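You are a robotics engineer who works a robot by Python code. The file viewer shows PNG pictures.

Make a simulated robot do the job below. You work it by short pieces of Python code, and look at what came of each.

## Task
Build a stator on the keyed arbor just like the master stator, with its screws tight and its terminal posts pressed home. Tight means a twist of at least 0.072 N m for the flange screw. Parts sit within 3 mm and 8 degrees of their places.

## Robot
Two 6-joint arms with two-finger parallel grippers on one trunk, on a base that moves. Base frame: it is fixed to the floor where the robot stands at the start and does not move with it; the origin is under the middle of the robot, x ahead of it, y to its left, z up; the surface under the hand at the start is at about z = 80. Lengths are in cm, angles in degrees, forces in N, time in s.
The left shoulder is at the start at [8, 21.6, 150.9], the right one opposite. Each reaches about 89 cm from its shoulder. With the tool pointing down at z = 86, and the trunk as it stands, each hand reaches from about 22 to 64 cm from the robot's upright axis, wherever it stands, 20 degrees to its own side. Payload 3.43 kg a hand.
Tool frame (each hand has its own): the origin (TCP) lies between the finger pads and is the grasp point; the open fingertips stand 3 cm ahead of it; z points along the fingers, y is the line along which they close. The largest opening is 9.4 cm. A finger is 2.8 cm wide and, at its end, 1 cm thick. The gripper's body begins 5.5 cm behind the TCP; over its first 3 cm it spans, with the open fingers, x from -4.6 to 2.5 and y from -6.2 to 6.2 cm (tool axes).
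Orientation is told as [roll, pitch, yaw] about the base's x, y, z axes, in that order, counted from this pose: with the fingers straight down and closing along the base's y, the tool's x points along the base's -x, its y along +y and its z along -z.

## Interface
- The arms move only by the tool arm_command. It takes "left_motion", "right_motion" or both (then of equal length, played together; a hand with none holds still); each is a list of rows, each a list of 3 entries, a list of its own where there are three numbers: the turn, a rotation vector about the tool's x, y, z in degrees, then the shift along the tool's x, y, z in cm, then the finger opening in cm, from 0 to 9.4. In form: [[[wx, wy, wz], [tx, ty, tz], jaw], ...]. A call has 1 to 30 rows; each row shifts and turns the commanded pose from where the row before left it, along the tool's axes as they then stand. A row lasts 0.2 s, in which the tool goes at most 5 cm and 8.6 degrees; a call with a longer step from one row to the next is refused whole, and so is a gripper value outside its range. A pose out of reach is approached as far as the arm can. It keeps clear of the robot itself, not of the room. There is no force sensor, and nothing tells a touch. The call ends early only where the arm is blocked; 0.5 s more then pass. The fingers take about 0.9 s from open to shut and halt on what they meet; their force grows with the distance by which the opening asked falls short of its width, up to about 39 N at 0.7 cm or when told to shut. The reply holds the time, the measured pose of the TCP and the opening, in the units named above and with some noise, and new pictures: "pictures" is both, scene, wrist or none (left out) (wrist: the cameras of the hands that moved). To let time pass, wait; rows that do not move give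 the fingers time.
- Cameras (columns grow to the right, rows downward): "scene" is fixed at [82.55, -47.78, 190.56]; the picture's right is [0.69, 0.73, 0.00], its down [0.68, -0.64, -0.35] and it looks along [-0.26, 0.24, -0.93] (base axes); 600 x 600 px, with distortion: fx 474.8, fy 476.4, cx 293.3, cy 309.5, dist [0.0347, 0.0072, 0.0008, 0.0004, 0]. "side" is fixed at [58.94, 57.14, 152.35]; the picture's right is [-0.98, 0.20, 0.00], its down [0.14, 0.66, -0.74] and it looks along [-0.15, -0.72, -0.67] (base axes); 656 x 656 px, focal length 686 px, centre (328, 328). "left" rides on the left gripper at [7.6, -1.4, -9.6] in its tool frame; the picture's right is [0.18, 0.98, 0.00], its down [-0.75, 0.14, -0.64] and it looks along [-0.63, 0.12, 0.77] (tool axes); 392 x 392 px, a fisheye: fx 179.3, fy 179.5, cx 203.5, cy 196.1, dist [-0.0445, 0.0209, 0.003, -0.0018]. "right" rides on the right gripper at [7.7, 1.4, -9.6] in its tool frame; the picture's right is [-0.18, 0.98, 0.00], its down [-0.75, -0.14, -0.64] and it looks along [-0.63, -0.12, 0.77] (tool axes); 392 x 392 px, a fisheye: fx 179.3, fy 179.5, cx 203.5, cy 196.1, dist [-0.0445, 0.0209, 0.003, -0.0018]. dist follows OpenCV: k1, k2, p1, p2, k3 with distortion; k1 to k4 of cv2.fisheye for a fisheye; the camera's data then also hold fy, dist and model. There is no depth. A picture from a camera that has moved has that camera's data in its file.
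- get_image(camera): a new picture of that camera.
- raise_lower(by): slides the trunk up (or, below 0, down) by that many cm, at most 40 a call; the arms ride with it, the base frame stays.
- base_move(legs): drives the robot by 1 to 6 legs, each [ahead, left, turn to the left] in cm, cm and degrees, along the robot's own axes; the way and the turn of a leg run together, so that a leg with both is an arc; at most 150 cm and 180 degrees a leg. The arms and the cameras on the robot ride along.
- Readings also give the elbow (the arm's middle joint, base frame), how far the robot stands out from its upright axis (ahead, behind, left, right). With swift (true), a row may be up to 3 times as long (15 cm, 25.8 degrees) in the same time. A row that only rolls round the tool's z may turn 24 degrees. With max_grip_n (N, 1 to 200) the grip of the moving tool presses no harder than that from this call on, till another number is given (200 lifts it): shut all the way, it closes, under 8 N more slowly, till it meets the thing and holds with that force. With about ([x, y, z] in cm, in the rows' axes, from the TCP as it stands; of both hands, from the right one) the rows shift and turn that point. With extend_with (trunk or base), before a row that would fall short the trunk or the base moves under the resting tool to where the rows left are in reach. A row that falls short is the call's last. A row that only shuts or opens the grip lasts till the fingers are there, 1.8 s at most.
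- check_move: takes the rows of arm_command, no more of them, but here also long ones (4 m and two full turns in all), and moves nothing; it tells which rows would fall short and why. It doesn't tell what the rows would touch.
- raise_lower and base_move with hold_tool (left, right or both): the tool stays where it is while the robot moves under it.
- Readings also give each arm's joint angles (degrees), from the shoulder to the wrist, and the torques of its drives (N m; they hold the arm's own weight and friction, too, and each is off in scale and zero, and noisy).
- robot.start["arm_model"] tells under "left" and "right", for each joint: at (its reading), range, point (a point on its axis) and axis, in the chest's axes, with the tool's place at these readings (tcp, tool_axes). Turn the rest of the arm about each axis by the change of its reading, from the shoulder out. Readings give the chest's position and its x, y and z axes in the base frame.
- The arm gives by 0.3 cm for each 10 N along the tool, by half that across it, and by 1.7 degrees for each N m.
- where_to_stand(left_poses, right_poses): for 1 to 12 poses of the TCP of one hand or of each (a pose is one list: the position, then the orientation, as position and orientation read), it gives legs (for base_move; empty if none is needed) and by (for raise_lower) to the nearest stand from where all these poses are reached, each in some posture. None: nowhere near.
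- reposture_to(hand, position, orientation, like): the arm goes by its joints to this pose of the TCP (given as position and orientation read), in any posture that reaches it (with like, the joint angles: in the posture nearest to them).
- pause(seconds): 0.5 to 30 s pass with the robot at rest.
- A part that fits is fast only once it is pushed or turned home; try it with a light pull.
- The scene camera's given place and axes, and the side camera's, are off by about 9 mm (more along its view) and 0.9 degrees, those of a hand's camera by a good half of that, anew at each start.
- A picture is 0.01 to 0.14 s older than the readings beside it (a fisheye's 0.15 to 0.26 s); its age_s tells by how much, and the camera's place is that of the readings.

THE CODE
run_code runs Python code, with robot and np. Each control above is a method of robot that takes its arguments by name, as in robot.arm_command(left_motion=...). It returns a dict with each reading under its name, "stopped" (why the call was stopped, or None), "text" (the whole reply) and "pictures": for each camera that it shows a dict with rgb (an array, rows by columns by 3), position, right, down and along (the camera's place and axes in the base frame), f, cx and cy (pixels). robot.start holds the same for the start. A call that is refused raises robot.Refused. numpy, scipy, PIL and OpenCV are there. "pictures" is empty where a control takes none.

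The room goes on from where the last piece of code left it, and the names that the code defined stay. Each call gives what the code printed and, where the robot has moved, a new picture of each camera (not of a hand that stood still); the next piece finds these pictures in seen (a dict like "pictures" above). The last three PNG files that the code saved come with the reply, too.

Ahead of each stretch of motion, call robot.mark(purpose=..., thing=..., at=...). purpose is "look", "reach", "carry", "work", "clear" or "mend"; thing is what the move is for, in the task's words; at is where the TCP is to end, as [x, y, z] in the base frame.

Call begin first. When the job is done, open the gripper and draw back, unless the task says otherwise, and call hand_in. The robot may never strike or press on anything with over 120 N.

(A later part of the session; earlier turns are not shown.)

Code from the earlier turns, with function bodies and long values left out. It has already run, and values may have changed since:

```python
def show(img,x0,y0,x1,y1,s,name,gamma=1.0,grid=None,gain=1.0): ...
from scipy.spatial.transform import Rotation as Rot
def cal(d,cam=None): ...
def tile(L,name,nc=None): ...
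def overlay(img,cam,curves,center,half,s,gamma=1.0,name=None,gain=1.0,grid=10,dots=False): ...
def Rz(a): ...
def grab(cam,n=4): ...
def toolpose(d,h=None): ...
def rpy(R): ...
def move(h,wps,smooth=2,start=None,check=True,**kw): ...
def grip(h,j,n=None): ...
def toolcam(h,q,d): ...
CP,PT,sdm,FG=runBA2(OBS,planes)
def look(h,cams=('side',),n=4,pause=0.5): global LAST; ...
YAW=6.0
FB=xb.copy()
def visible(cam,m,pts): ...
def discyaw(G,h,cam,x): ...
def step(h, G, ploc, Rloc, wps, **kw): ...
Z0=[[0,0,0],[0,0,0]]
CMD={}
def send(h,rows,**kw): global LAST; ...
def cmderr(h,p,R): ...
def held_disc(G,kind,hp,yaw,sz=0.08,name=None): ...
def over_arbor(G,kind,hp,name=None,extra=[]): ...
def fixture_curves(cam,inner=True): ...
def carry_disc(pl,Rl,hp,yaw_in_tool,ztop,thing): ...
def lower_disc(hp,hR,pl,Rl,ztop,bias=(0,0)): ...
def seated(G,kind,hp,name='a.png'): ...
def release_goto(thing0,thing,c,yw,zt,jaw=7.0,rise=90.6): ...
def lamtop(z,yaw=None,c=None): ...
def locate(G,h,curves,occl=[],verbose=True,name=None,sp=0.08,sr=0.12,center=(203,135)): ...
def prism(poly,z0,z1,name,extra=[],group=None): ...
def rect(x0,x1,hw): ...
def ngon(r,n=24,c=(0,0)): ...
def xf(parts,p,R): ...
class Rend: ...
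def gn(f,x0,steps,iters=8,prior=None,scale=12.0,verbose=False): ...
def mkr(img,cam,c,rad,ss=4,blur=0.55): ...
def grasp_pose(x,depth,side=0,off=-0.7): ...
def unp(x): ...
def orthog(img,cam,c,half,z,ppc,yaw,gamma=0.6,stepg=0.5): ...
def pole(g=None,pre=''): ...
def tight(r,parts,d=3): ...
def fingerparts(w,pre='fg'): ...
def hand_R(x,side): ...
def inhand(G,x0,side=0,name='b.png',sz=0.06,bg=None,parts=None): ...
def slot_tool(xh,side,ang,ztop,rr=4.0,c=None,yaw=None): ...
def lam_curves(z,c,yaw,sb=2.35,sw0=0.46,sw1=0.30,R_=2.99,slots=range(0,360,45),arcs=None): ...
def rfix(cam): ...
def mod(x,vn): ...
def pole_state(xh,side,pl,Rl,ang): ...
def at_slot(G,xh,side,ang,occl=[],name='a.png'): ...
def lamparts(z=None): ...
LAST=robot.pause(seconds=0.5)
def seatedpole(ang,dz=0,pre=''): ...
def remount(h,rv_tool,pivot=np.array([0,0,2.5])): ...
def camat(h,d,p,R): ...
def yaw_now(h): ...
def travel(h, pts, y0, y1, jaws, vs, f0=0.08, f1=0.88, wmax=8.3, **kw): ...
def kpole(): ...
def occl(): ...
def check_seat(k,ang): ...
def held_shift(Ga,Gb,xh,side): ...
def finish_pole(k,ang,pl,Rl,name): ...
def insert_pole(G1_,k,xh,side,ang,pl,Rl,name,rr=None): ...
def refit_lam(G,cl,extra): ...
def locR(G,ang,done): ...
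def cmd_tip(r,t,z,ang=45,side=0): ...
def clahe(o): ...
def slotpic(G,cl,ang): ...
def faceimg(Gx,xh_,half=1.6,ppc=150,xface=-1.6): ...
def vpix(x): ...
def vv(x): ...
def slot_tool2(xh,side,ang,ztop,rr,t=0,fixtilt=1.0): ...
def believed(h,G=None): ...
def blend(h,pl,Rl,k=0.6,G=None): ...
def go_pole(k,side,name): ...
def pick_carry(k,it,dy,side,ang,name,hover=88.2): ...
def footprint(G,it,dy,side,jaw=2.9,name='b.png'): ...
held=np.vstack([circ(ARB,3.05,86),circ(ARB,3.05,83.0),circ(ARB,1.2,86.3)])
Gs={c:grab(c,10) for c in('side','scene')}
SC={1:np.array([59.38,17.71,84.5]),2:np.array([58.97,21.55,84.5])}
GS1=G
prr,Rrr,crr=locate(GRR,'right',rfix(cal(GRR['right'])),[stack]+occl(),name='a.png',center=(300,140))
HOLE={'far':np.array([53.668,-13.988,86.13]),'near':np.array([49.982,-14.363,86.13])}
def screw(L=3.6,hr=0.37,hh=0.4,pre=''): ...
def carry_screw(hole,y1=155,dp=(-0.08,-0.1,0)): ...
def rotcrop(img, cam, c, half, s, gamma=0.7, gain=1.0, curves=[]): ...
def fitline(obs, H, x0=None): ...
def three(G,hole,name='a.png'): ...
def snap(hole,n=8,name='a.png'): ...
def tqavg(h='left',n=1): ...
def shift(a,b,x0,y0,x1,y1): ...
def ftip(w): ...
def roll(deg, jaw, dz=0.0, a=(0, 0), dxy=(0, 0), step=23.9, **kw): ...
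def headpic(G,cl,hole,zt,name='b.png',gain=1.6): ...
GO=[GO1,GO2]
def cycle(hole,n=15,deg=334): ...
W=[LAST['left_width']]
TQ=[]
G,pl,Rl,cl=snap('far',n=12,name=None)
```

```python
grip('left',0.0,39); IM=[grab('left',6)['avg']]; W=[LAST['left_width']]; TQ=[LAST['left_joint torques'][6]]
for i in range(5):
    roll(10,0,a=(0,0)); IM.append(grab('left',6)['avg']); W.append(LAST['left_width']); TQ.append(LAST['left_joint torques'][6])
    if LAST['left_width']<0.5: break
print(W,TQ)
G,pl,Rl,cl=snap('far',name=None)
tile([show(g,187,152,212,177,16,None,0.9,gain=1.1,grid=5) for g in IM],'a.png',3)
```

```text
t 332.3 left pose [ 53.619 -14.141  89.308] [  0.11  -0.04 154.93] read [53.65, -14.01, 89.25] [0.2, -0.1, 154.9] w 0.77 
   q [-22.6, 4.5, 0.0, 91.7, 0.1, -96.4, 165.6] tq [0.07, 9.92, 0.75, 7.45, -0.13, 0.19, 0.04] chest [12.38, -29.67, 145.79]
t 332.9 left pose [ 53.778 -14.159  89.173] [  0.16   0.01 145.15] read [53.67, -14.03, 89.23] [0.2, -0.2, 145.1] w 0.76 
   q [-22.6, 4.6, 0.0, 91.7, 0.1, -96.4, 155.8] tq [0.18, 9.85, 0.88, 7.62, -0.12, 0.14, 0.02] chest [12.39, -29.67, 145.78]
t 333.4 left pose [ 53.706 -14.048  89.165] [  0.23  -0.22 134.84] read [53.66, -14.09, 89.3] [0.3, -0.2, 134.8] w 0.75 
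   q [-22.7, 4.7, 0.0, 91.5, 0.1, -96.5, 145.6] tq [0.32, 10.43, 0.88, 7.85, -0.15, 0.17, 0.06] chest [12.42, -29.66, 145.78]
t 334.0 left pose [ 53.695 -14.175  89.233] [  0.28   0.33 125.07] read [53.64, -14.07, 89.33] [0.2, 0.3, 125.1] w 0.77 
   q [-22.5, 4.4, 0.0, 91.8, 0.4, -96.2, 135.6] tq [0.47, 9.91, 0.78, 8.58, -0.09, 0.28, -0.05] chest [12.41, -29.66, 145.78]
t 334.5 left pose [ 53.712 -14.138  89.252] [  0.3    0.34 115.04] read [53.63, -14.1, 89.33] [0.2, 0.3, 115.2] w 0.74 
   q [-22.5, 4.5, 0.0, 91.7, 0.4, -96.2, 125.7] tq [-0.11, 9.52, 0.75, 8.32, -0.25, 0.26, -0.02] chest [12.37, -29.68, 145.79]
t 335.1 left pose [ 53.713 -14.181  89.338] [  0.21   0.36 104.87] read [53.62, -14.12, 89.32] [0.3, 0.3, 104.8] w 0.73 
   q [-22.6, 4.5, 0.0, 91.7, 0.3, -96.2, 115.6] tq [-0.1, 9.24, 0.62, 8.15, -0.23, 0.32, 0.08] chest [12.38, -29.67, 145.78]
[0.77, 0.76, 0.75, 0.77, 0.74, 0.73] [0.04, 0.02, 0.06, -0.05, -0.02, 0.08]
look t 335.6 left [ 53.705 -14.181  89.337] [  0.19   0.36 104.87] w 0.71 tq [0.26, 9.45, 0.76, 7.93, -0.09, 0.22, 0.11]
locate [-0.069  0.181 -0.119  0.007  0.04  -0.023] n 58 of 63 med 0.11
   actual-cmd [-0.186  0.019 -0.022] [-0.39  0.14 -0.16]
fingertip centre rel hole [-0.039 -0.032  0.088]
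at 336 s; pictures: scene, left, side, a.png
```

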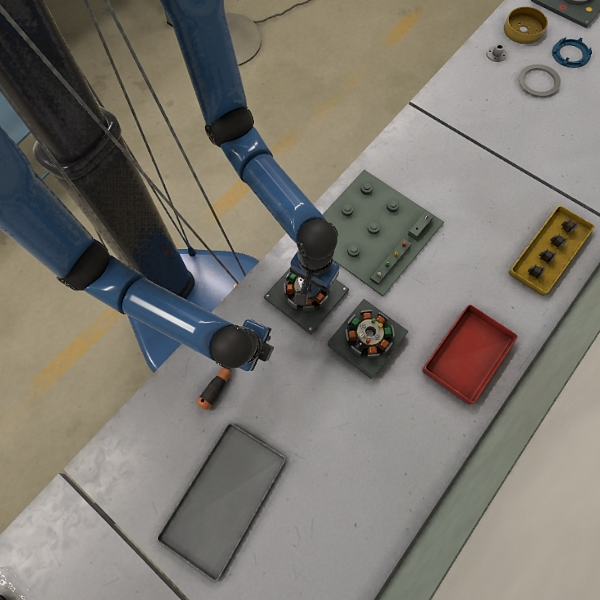

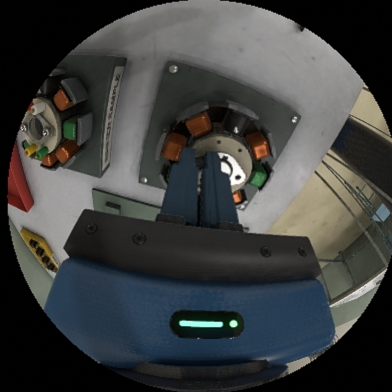

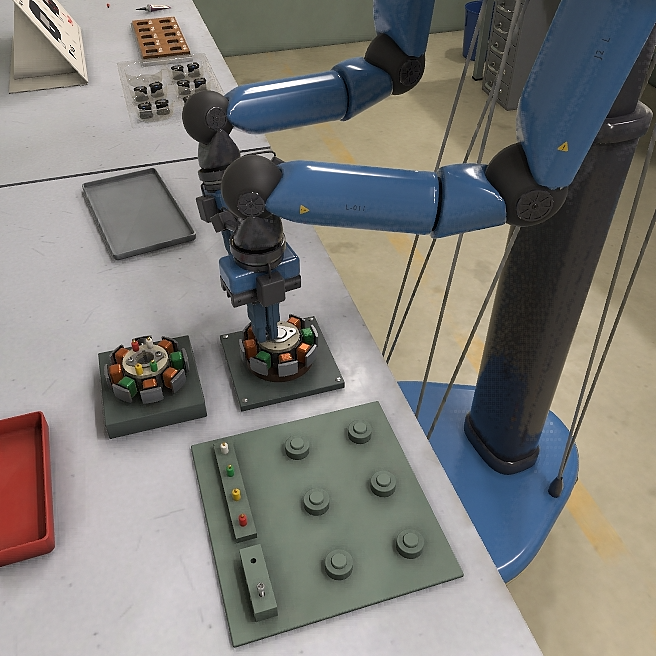

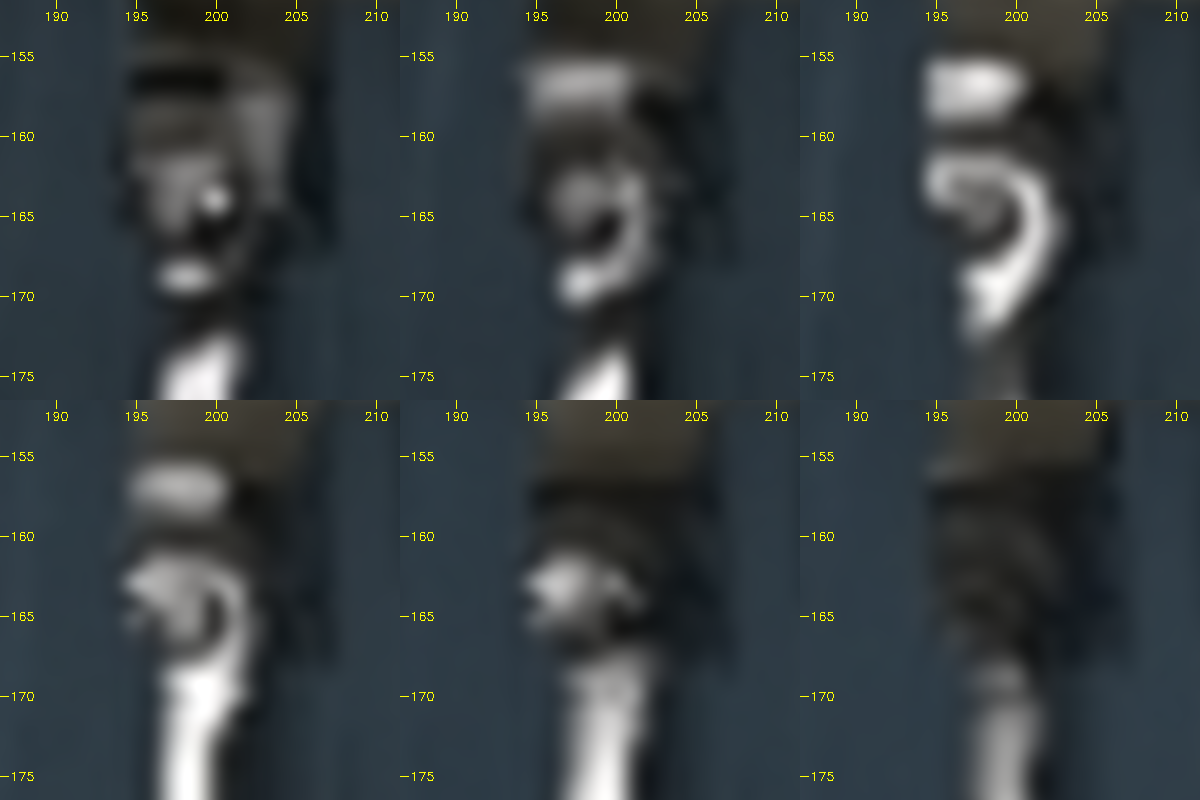

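```python
cs=cal(Gs['side']); a=cs.onz(np.array([[251.9,551.8],[260.3,585.4]]),84.485); print(a,a[1]-a[0])
cl1=cal(GS1['left']); b=cl1.onz(np.array([[195.6,156.3],[188.6,192.2]]),84.485); print(b[1]-b[0])
pgr=np.array([59.625,17.824,87.16])+(a[1]-a[0])
robot.mark(purpose='clear',thing='flange screw',at=(CMD['left'][0]+[0,0,1.5]).tolist()); send('left',[Z0+[1.6]],max_grip_n=15)
p0=CMD['left'][0]; pg=pgr+[0,0,1.3]; d=pg-p0; d[2]=0; d/=np.linalg.norm(d)
robot.mark(purpose='reach',thing='flange screw',at=(SC[2]+[0,0,2.65]).tolist())
travel('left',[np.r_[p0[:2],90.4],np.r_[(p0+3*d)[:2],91.0],pg-2.5*d+[0,0,1.8],pg+[0,0,0.6],pg],yaw_now('left'),96,[1.8,2.0,2.0,2.0,2.0],[1.3,3.0,4.2,2.4,1.0])
G=look('left',('side','right','scene'),n=10); GS2=G
cl=toolcam('left',CP['left'],G['left']); cs=cal(G['side'])
r=mkr(G['side']['avg'],cs,a[1]+[0,0,0.5],3.0,6,0.35); r.lines=True
A=r.pic(xf(ftip(G['w']),a[1]+[0,0,2.63+1.3],G['R'])+xf(screw(1.43),a[1],np.eye(3)),9,0.7); tile(A,'a.png')
r=mkr(G['left']['avg'],cl,np.array([0,0,3.6]),2.2,6,0.35); r.lines=True
A=r.pic(fingerparts(G['w'])+xf(screw(1.43),np.array([0,0,2.63+1.3]),np.diag([-1,1,-1.])),12,0.7); tile(A,'b.png'); print(cl.proj(np.array([0,0,3.93])))
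show(G['right']['avg'],305,130,350,185,16,'c.png',0.7,grid=5)
```

```text
[[59.366 17.706 84.485]
 [58.969 21.637 84.485]] [-0.397  3.931  0.   ]
[-0.397  4.014  0.   ]
t 339.7 left pose [59.148 21.631 88.365] [-0.13  0.31 96.19] read [59.0, 21.8, 88.41] [-0.2, 0.1, 96.2] w 1.98 err [-0.081 -0.124 -0.095]
   q [21.6, 28.6, 0.0, 55.6, 0.2, -84.2, 62.5] tq [-0.41, 15.69, 0.75, 8.06, -0.15, 0.18, 0.05] chest [12.4, -29.65, 145.78]
look t 340.2 left [59.147 21.595 88.358] [-0.14  0.29 96.19] w 1.98 tq [0.08, 15.64, 0.9, 7.77, -0.07, 0.07, 0.01]
[197.985 158.759]
at 340 s; pictures: scene, left, side, a.png, b.png, c.png
```

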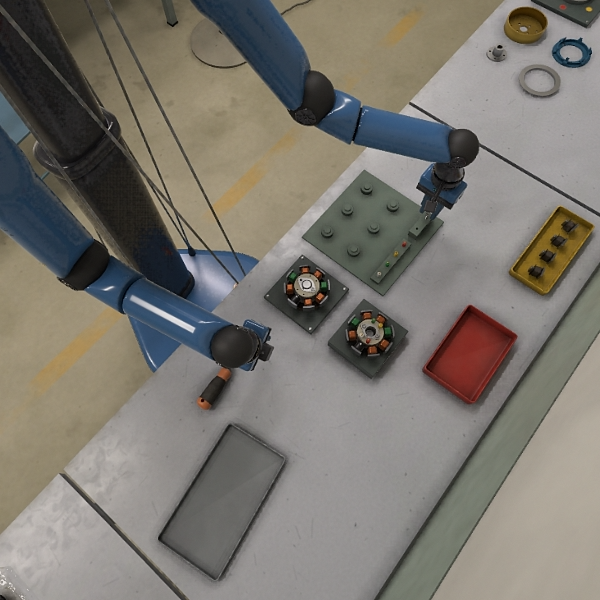

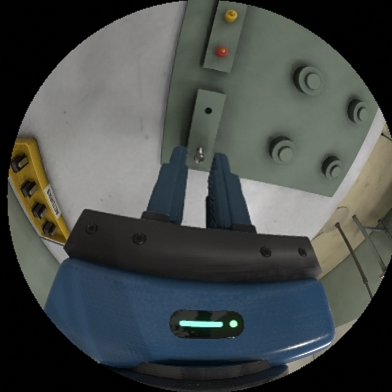

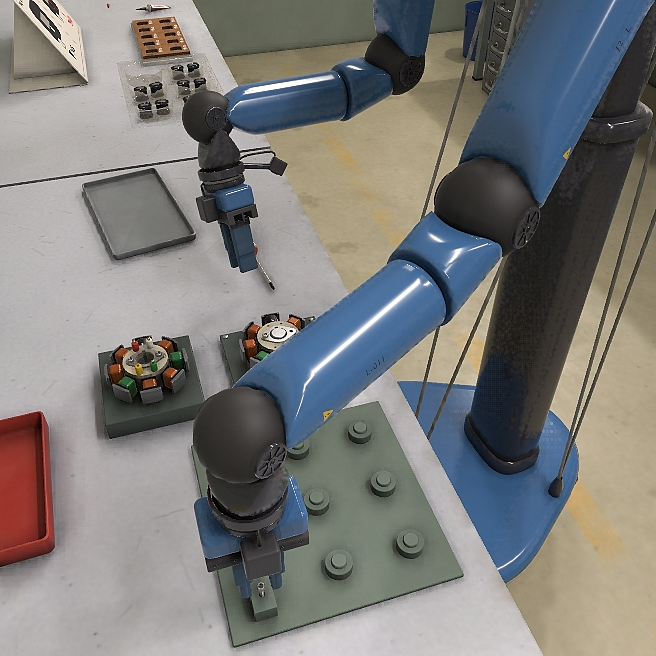

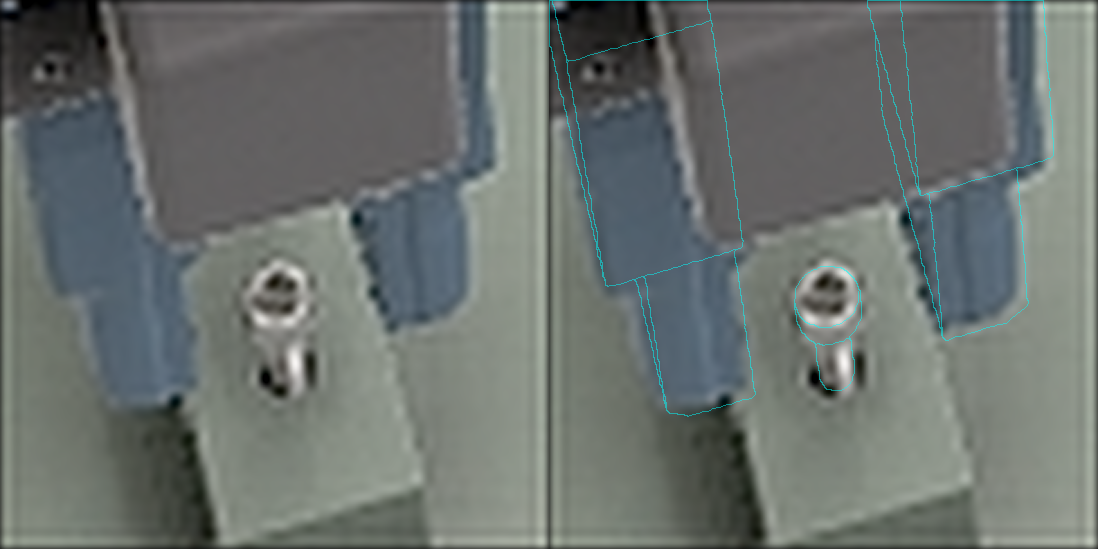

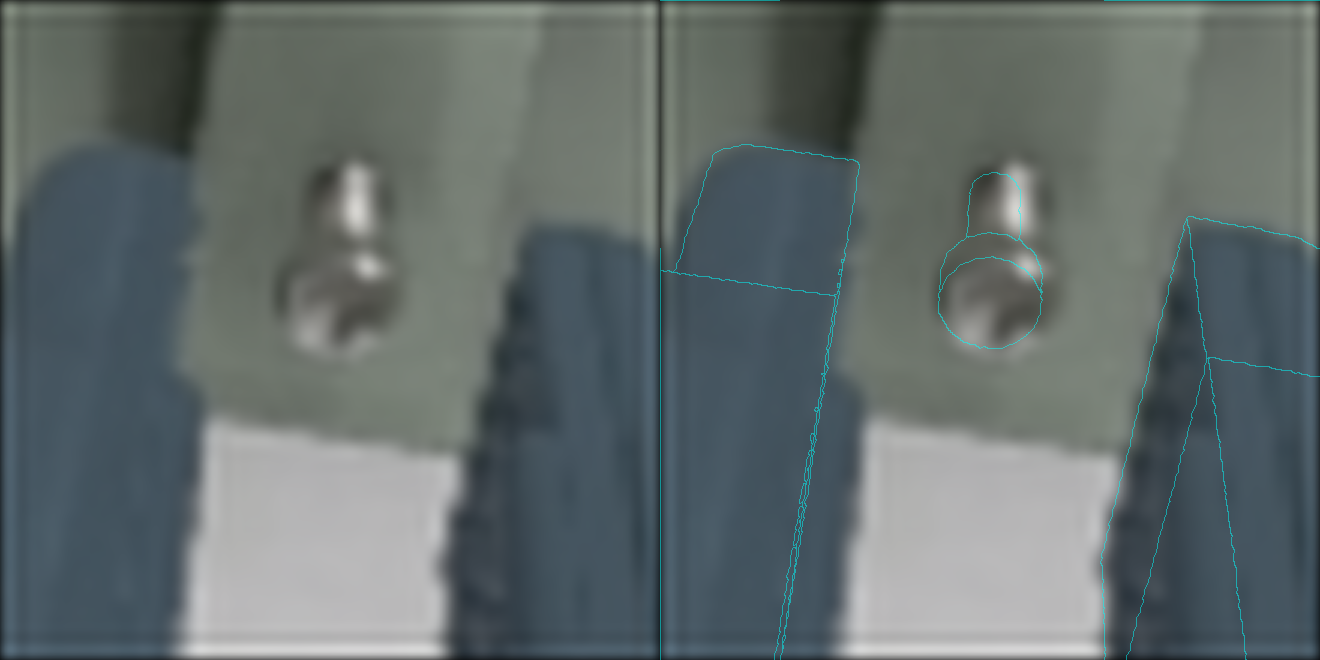

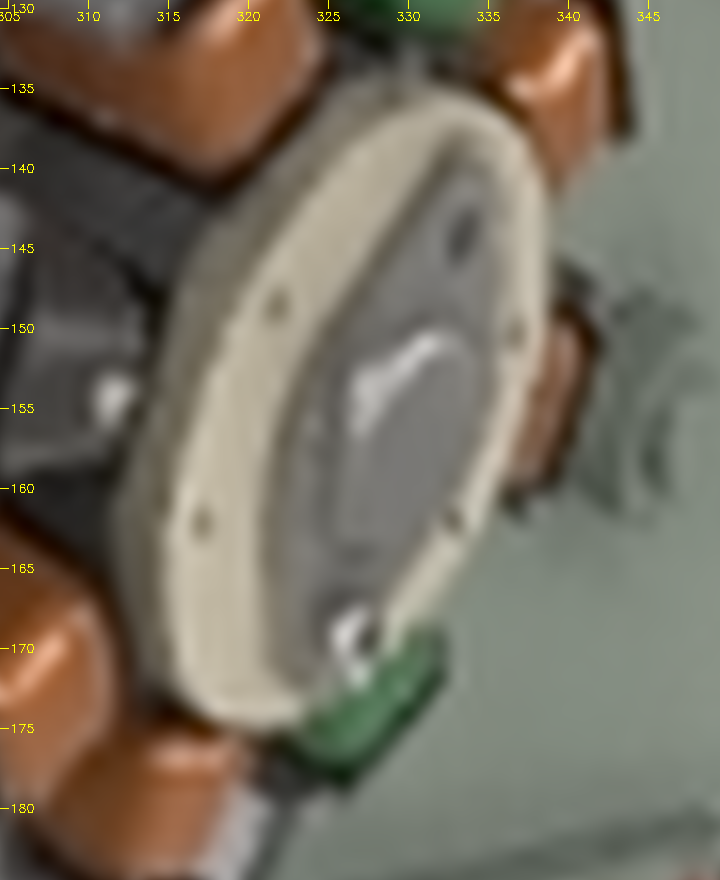

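```python
p0,R0=CMD['left']; pt=p0+[-0.03,0.02,-1.31]
move('left',[(pt,R0,1.6,0.7)],smooth=1,start=(p0,R0))
grip('left',0.0,15); print(LAST['left_width'])
if 0.6<LAST['left_width']<0.9:
    def carry_screw(hole,y1=155,dp=(0.19,0.02,0.05)):
        p0,R0=CMD['left']; pt=np.r_[HOLE[hole][:2],86.13+0.55+6.22]+dp; d=pt-p0; d[2]=0; d/=np.linalg.norm(d)
        robot.mark(purpose='carry',thing='flange screw',at=np.r_[HOLE[hole][:2],89.4].tolist())
        travel('left',[p0+[0,0,2.7],np.r_[(p0+2.5*d)[:2],92.4],np.r_[(pt-5*d)[:2],94.1],pt+[0,0,0.6],pt],yaw_now('left'),y1,[0]*5,[1.1,2.8,4.0,2.4,0.7])
        G=look('left',('side','right'),n=14); G['side']=grab('side',12); return G
    G=carry_screw('near',154); GH=G
    pl,Rl,cl=locate(G,'left',fixture_curves(cal(G['left']),False),[held]+occl()); cmderr('left',pl,Rl); cs=cal(G['side'])
    print(crr.proj(HOLE['near']),cs.proj(HOLE['near']),cl.proj(HOLE['near']))
    show(G['right']['avg'],325,130,365,165,20,'a.png',0.7,grid=5)
    show(G['side']['avg'],277,305,307,340,24,'b.png',0.8,grid=5)
    show(G['left']['avg'],185,120,220,175,18,'c.png',1.0,grid=5)
```

```text
t 341.3 left pose [59.01  21.531 87.087] [ 0.01  0.25 96.14] read [59.03, 21.64, 87.06] [-0.1, 0.1, 96.2] w 1.6 err [-0.189 -0.244 -0.063]
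   q [21.6, 29.3, 0.0, 52.1, 0.2, -81.5, 62.5] tq [0.06, 16.18, 0.77, 7.49, -0.08, 0.02, 0.02] chest [12.4, -29.66, 145.78]
t 342.1 left pose [59.033 21.549 87.057] [ 0.04  0.26 96.14] read [59.06, 21.66, 87.02] [-0.1, 0.1, 96.2] w 0.79 
   q [21.6, 29.5, 0.0, 51.7, 0.2, -81.3, 62.6] tq [0.08, 15.92, 0.92, 7.4, -0.08, 0.05, 0.04] chest [12.38, -29.67, 145.79]
0.79
t 346.1 left pose [ 50.121 -14.587  93.096] [  0.27  -0.15 154.09] read [50.07, -14.46, 93.0] [0.3, -0.2, 154.1] w 0.81 err [-0.051 -0.244  0.146]
   q [-24.2, -0.5, 0.0, 104.2, 0.2, -104.0, 166.4] tq [-0.26, 8.49, 0.69, 8.11, -0.07, 0.06, 0.03] chest [12.4, -29.66, 145.78]
look t 346.6 left [ 50.145 -14.594  93.074] [  0.27  -0.13 154.06] w 0.81 tq [0.16, 8.28, 0.68, 7.86, -0.11, 0.13, 0.03]
locate [-0.339 -0.079 -0.215  1.053 -0.158  0.178] n 67 of 69 med 0.18
   actual-cmd [-0.367 -0.33  -0.091] [0.87 0.07 0.24]
[333.436 144.278] [290.451 330.23 ] [196.069 144.533]
at 347 s; pictures: scene, left, side, a.png, b.png, c.png
```

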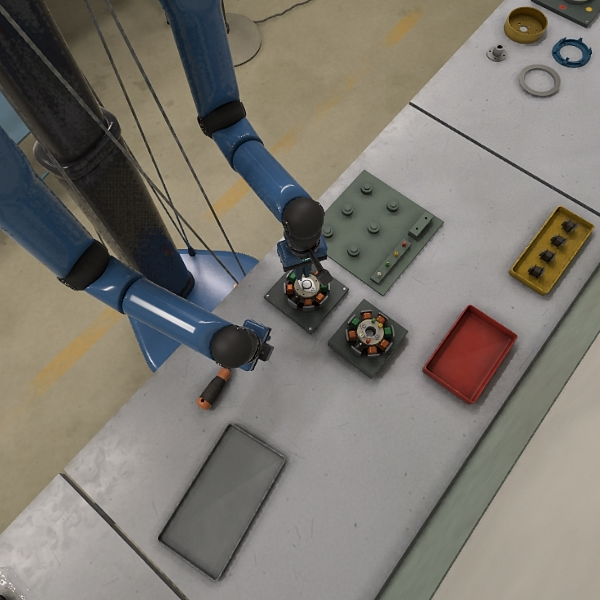

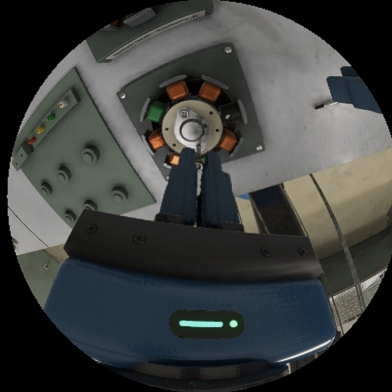

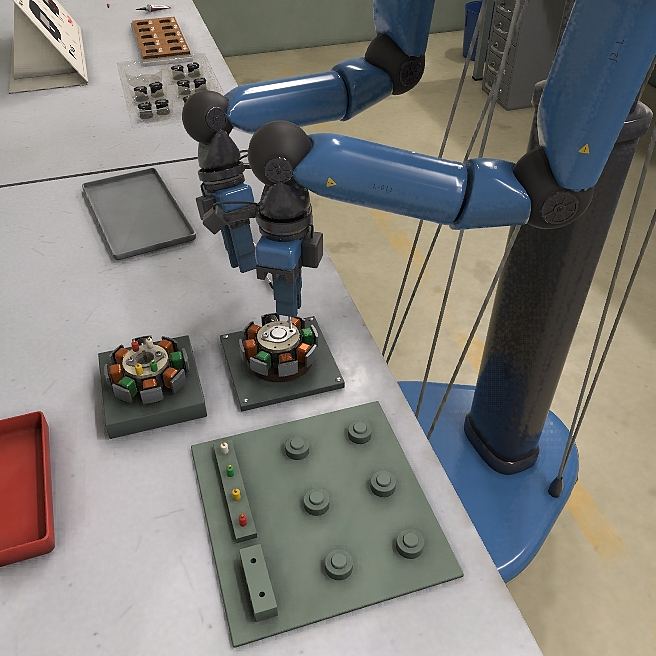

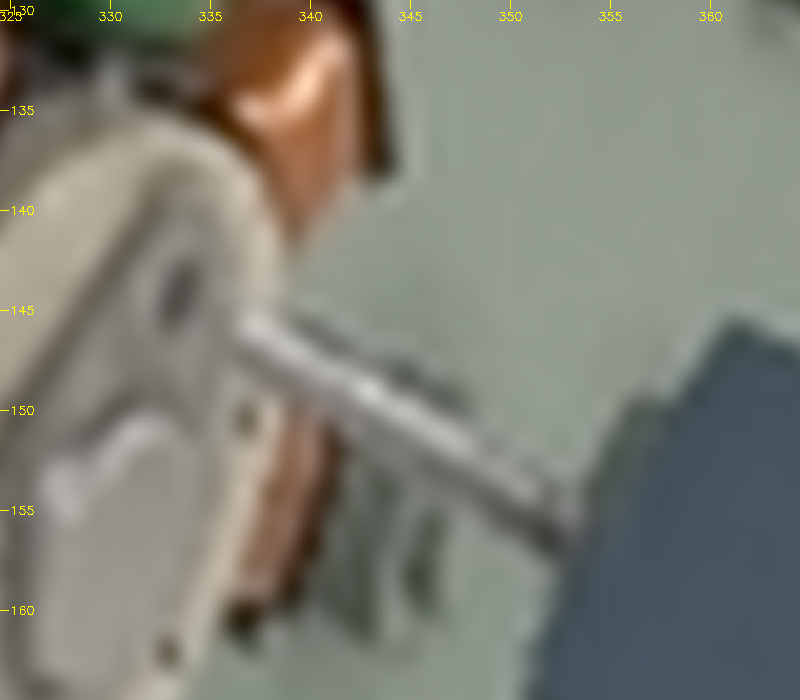

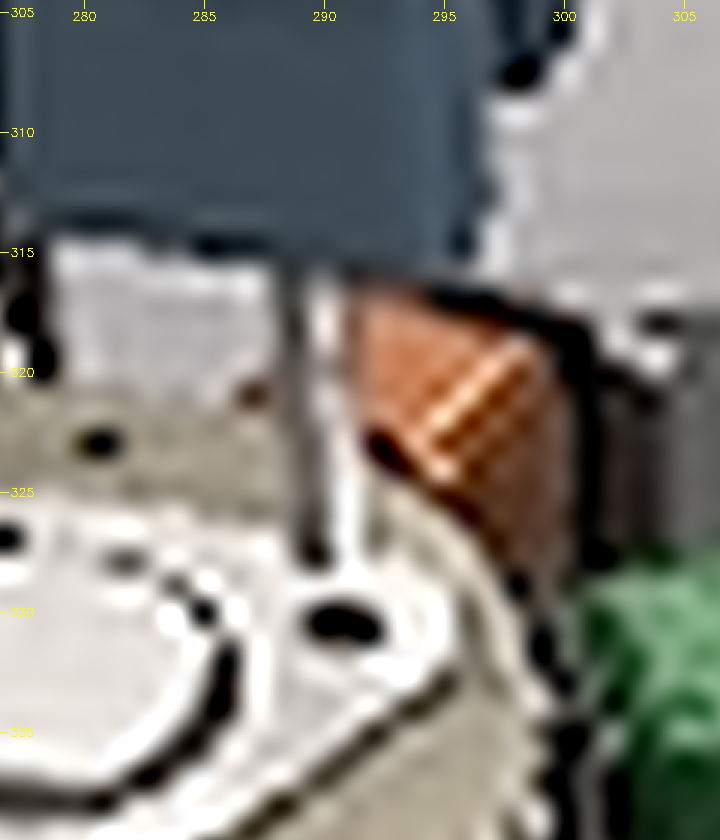

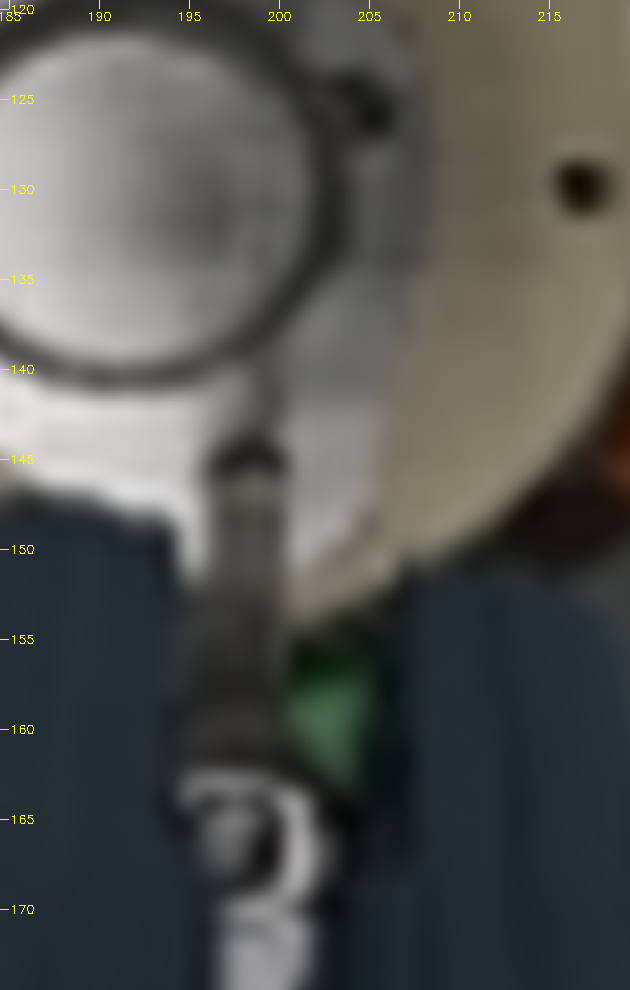

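```python
clb=cal(G['left'])
obs=[(clb,(198.25,146.0),[(198.35,148),(198.1,157),(198.0,166.2)],(198.35,147.5),1.0),
     (cs,(290.9,330.8),[(289.65,317),(290.35,326)],(290.45,327.5),0.8),
     (crr,(333.4,144.1),[(337.95,146.8),(350.95,155.15)],(336.7,146.0),0.8)]
xs=fitline(obs,HOLE['near'])
print([ (round(float((clb.pos[:2]-FB[:2])@(Rz(YAW)[:2,:2]@np.array(nv))-FB[2]),2)) for nv in [(-1,0),(0,1),(1,0),(0,-1)]])
C=fixture_curves(clb,False); overlay(G['left']['avg'],clb,C,np.array([195,110]),85,6,0.7,'a.png',dots=True)
```

```text
tip rel hole [ 0.039 -0.036  0.562] lean deg [ 1.29 -1.27] res [ 0.    0.06 -0.03  0.    0.24  0.06  0.03 -0.    0.1  -0.14  0.06 -0.14  0.04]
[-12.42, -10.63, -2.44, -4.24]
at 347 s; pictures: a.png
```

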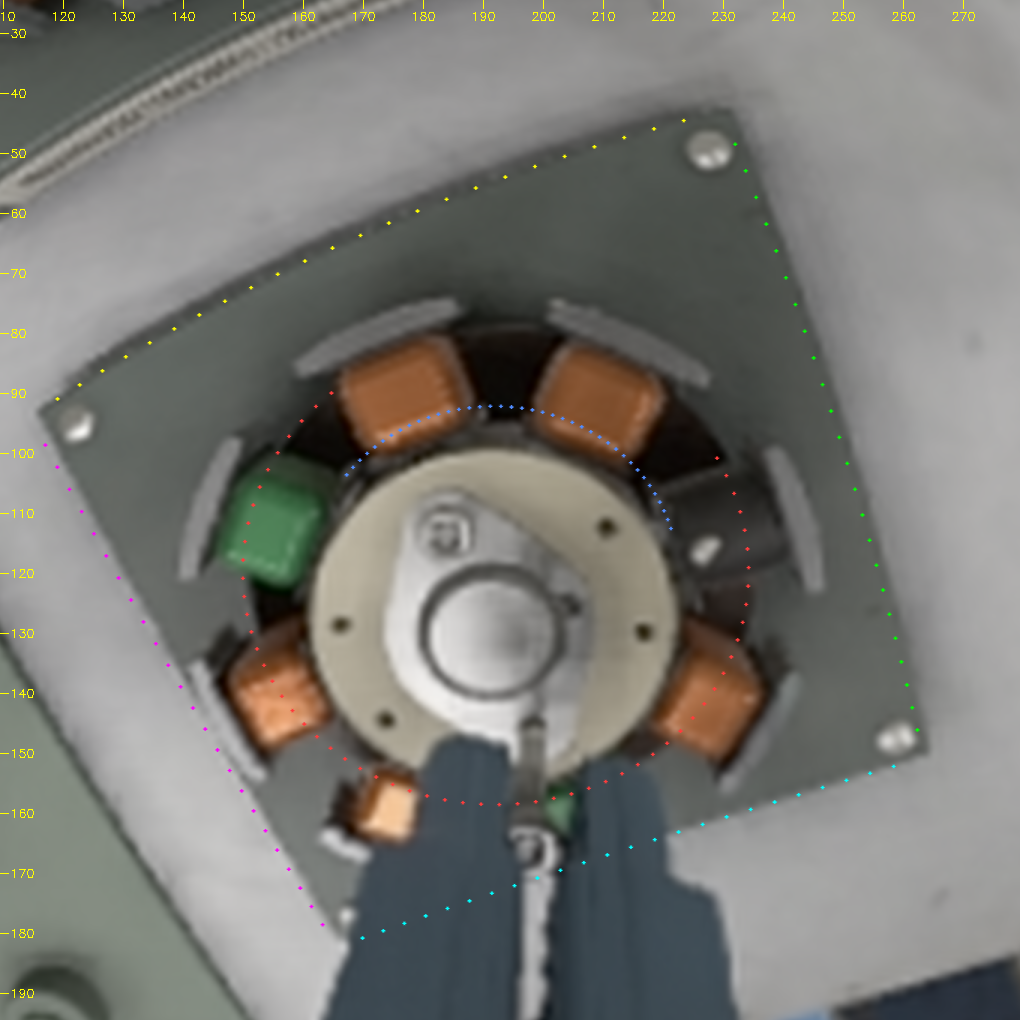

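```python
def locate2(G,h='left',verbose=True):
    keep=CMD.pop(h); C=fixture_curves(cal(G[h]),False)[:-2]
    try:
        p0,R0=toolpose(G[h]); best=None
        for t in range(3):
            pl,Rl,cl=locate(G,h,C,[held]+occl(),verbose=False); rot=np.degrees(Rot.from_matrix(Rl@R0.T).magnitude())
            if best is None or rot<best[0]: best=(rot,pl,Rl,cl)
            if rot<0.35: break
            CMD[h]=(p0+np.random.randn(3)*0.2,R0)
    finally: CMD[h]=keep
    if verbose: print('locate2',(best[1]-p0).round(3),'rot',round(best[0],2))
    return best[1:]
pl,Rl,cl=locate2(G); cmderr('left',pl,Rl); print(cl.proj(HOLE['near']))
def snap(hole,n=8,name='a.png'):
    G=look('left',('side','right'),n=n)
    pl,Rl,cl=locate2(G); cmderr('left',pl,Rl)
    print('fingertip centre rel hole',(pl+Rl@[0,0,3]-HOLE[hole]).round(3))
    if name: three(G,hole,name)
    return G,pl,Rl,cl
p0,R0=CMD['left']; dxy=np.array([-0.035,0.03,0])
move('left',[(p0+dxy+[0,0,-0.3],R0,0,0.2),(p0+dxy+[0,0,-0.92],R0,0,0.2)],smooth=0,start=(p0,R0))
G,pl,Rl,cl=snap('near')
```

```text
locate2 [-0.327 -0.065 -0.2  ] rot 1.01
   actual-cmd [-0.355 -0.316 -0.076] [0.81 0.14 0.23]
[196.154 144.491]
t 348.1 left pose [ 49.931 -14.406  92.027] [  0.25  -0.15 154.1 ] read [49.93, -14.4, 92.03] [0.3, -0.2, 154.0] w 0.81 err [-0.206 -0.093 -0.003]
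   q [-24.2, -0.8, 0.0, 102.9, 0.2, -102.4, 166.3] tq [0.15, 7.41, 0.8, 7.82, -0.08, 0.16, 0.01] chest [12.4, -29.66, 145.78]
look t 348.6 left [ 49.933 -14.408  92.025] [  0.25  -0.14 154.11] w 0.81 tq [0.02, 7.75, 0.9, 7.83, -0.06, 0.05, 0.0]
locate2 [-0.238 -0.102 -0.053] rot 0.63
   actual-cmd [-0.442 -0.197 -0.058] [0.43 0.06 0.24]
fingertip centre rel hole [-0.29  -0.124  2.842]
at 349 s; pictures: scene, left, side, a.png
```

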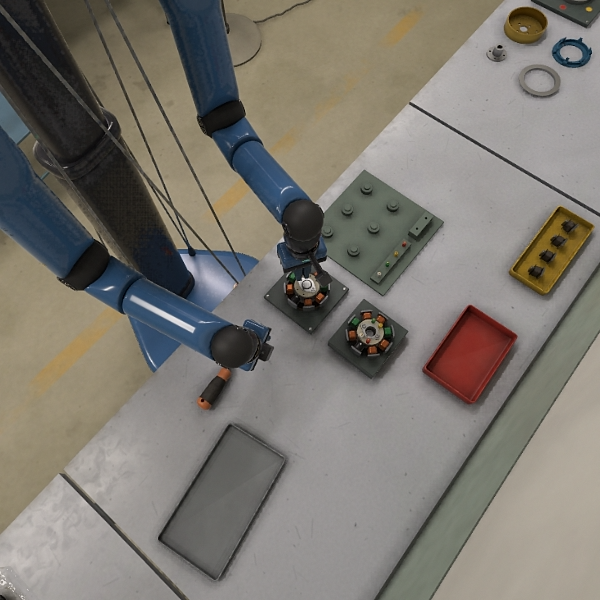

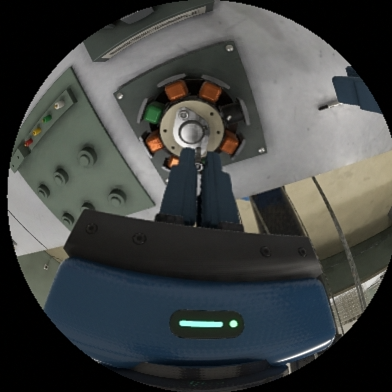

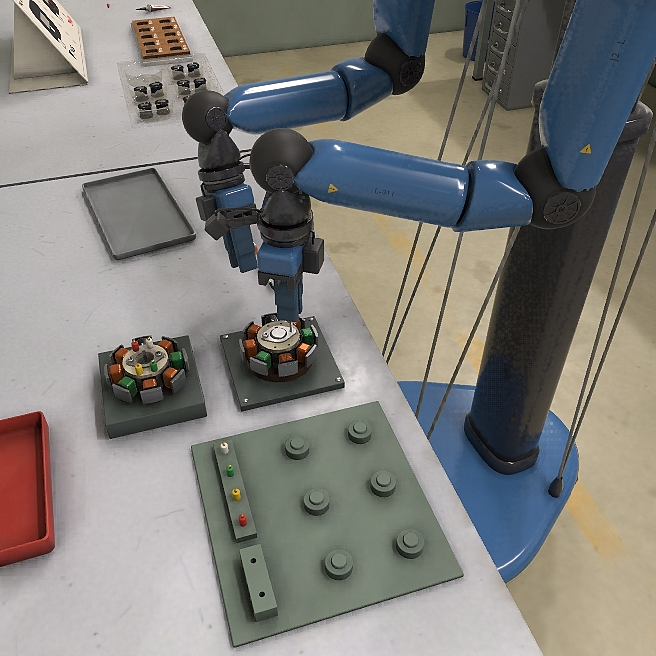

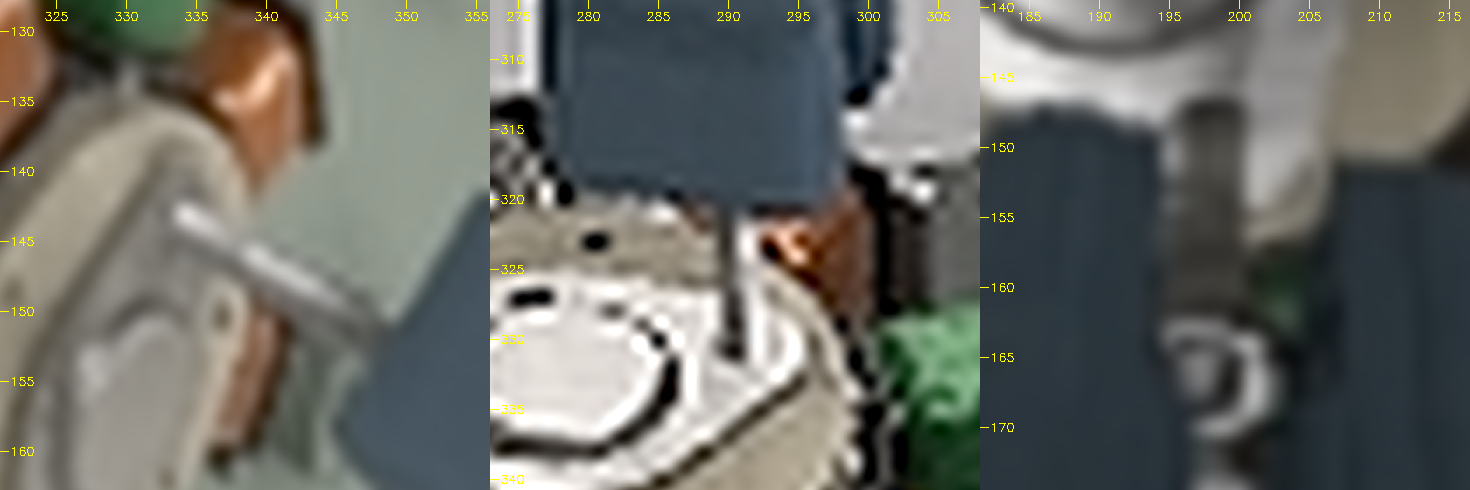

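```python
def locate2(G,h='left',verbose=True,name=None,drop=()):
    keep=CMD.pop(h); C=[c for i,c in enumerate(fixture_curves(cal(G[h]),False)[:-2]) if i not in drop]
    try: pl,Rl,cl=locate(G,h,C,[held]+occl(),verbose=verbose,sr=0.04,name=name,center=(195,115))
    finally: CMD[h]=keep
    return pl,Rl,cl
for dr in[(),(0,),(1,),(2,),(3,)]:
    pl,Rl,cl=locate2(G,drop=dr,name='a.png' if dr==() else None); print(dr,(pl+Rl@[0,0,3]-HOLE['near']).round(3),cl.proj(HOLE['near']))
```

```text
locate [-0.226  0.038  0.031  0.    -0.001  0.009] n 60 of 67 med 0.08
() [-0.287 -0.016  2.926] [197.329 146.377]
locate [-0.226  0.038  0.031  0.    -0.001  0.009] n 60 of 61 med 0.08
(0,) [-0.287 -0.016  2.926] [197.331 146.377]
locate [-0.179 -0.021 -0.249 -0.002 -0.     0.007] n 53 of 54 med 0.12
(1,) [-0.24  -0.075  2.646] [196.794 148.175]
locate [-0.01   0.058  0.039  0.004 -0.006 -0.006] n 43 of 43 med 0.09
(2,) [-0.071  0.005  2.934] [198.162 148.255]
locate [-0.199  0.172 -0.236  0.006 -0.002  0.03 ] n 43 of 43 med 0.09
(3,) [-0.26   0.119  2.659] [198.745 147.438]
at 349 s; pictures: a.png
```

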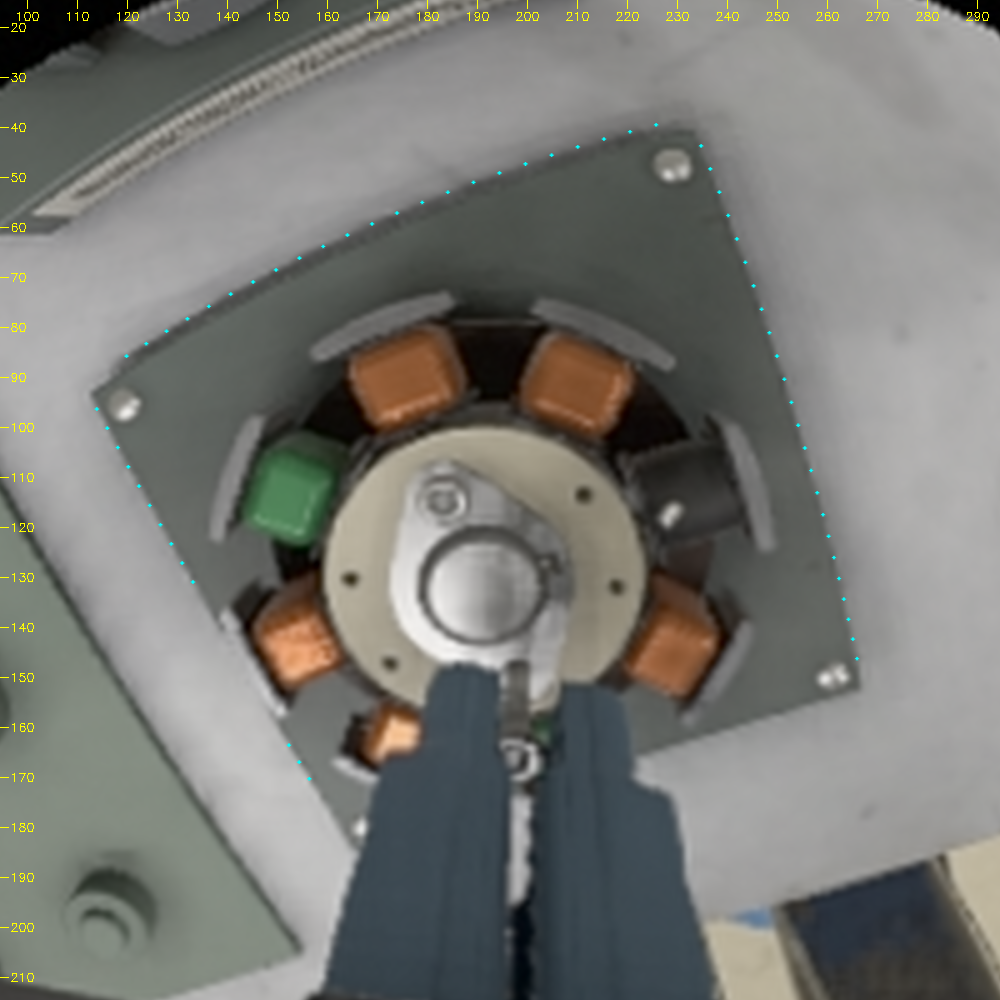

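```python
def snap(hole,n=8,name='a.png'):
    G=look('left',('side','right'),n=n); y=rpy(G['R'])[2]
    pl,Rl,cl=locate2(G,drop=(2,) if hole=='near' and abs(y)>120 else ()); cmderr('left',pl,Rl)
    print('fingertip centre rel hole',(pl+Rl@[0,0,3]-HOLE[hole]).round(3))
    if name: three(G,hole,name)
    return G,pl,Rl,cl
p0,R0=CMD['left']
move('left',[(p0+[0.03,0,-0.3],R0,0,0.3),(p0+[0.03,0,-2.15],R0,0,0.31)],smooth=0,start=(p0,R0),max_grip_n=3)
G,pl,Rl,cl=snap('near'); GA2=G
```

```text
t 350.5 left pose [ 50.128 -14.438  89.715] [  0.2   -0.07 154.06] read [50.07, -14.44, 89.81] [0.3, -0.2, 154.1] w 0.81 err [-0.039 -0.125 -0.165]
   q [-24.3, -0.9, 0.0, 99.0, 0.2, -98.4, 166.4] tq [-0.25, 7.6, 0.64, 8.18, -0.07, 0.15, 0.07] chest [12.4, -29.66, 145.78]
look t 351.0 left [ 50.118 -14.437  89.725] [  0.2   -0.07 154.05] w 0.81 tq [0.21, 7.8, 0.74, 8.08, -0.11, 0.1, 0.05]
locate [-0.165  0.024  0.128  0.001 -0.     0.005] n 42 of 42 med 0.09
   actual-cmd [-0.214 -0.1   -0.027] [-0.15  0.16  0.06]
fingertip centre rel hole [-0.037 -0.058  0.723]
at 351 s; pictures: scene, left, side, a.png
```

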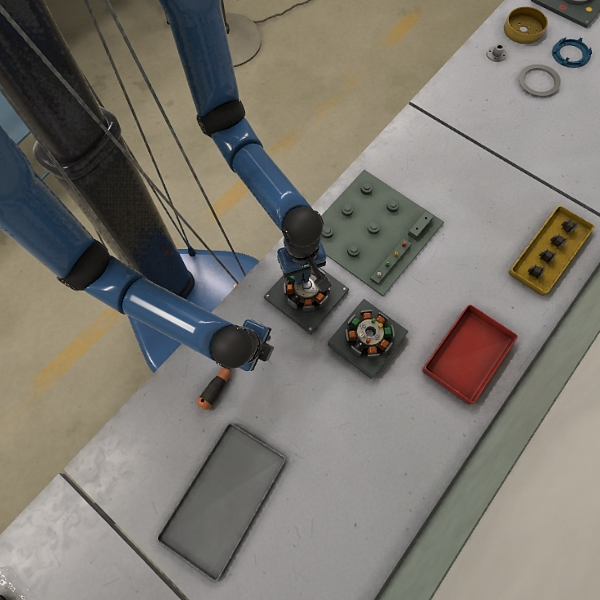

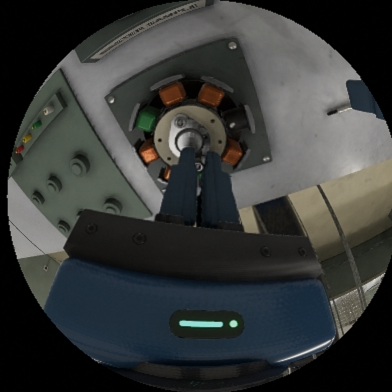

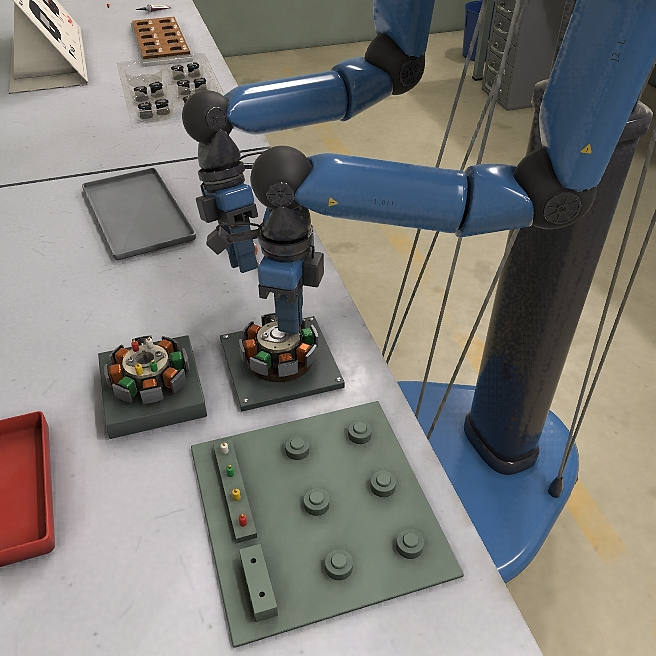

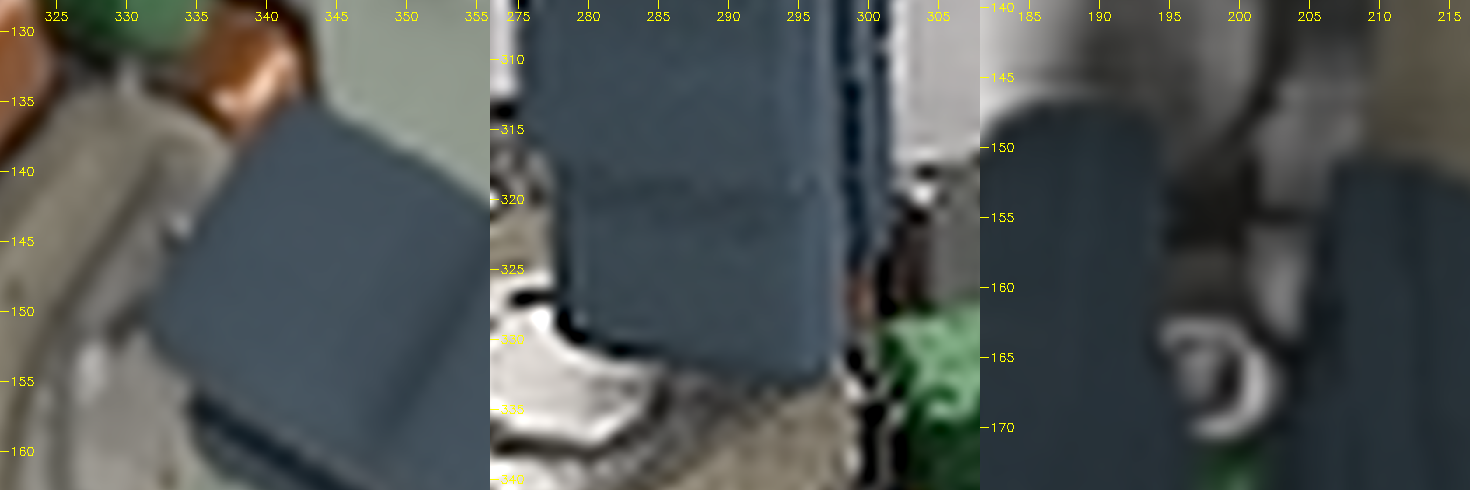

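```python
p0,R0=CMD['left']
move('left',[(p0+[0.0,0.03,-0.56],R0,0,0.14)],smooth=0,start=(p0,R0))
G,pl,Rl,cl=snap('near'); GB2=G
print(shift(GA2['left']['avg'],GB2['left']['avg'],195,161,204,172))
for n,b in dict(g45=(250,350,274,372),o90=(278,350,302,374),o135=(300,342,320,366),o0=(240,338,258,360)).items(): print(n,shift(GA2['side']['avg'],GB2['side']['avg'],*b))
```

```text
t 352.1 left pose [ 50.09  -14.498  89.357] [  0.3   -0.22 154.02] read [49.96, -14.32, 89.35] [0.3, -0.3, 154.1] w 0.81 err [-0.077 -0.215  0.037]
   q [-24.1, -0.9, 0.0, 98.2, 0.3, -97.7, 166.2] tq [-0.37, 7.99, 0.72, 7.49, -0.15, 0.54, 0.09] chest [12.36, -29.67, 145.79]
look t 352.6 left [ 50.09  -14.498  89.357] [  0.3   -0.22 154.02] w 0.81 tq [0.29, 8.06, 0.78, 7.72, -0.13, 0.49, 0.0]
locate [-0.101  0.171  0.081  0.004 -0.003  0.009] n 43 of 43 med 0.09
   actual-cmd [-0.178 -0.044  0.118] [-0.17  0.33  0.03]
fingertip centre rel hole [-0.01   0.027  0.308]
(array([0.02, 0.57], dtype=float32), 0.746)
g45 (array([0.09, 0.01], dtype=float32), 0.98)
o90 (array([ 0.14, -0.09], dtype=float32), 0.967)
o135 (array([ 0.08, -0.08], dtype=float32), 0.988)
o0 (array([0.03, 0.06], dtype=float32), 0.981)
at 353 s; pictures: scene, left, side, a.png
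```

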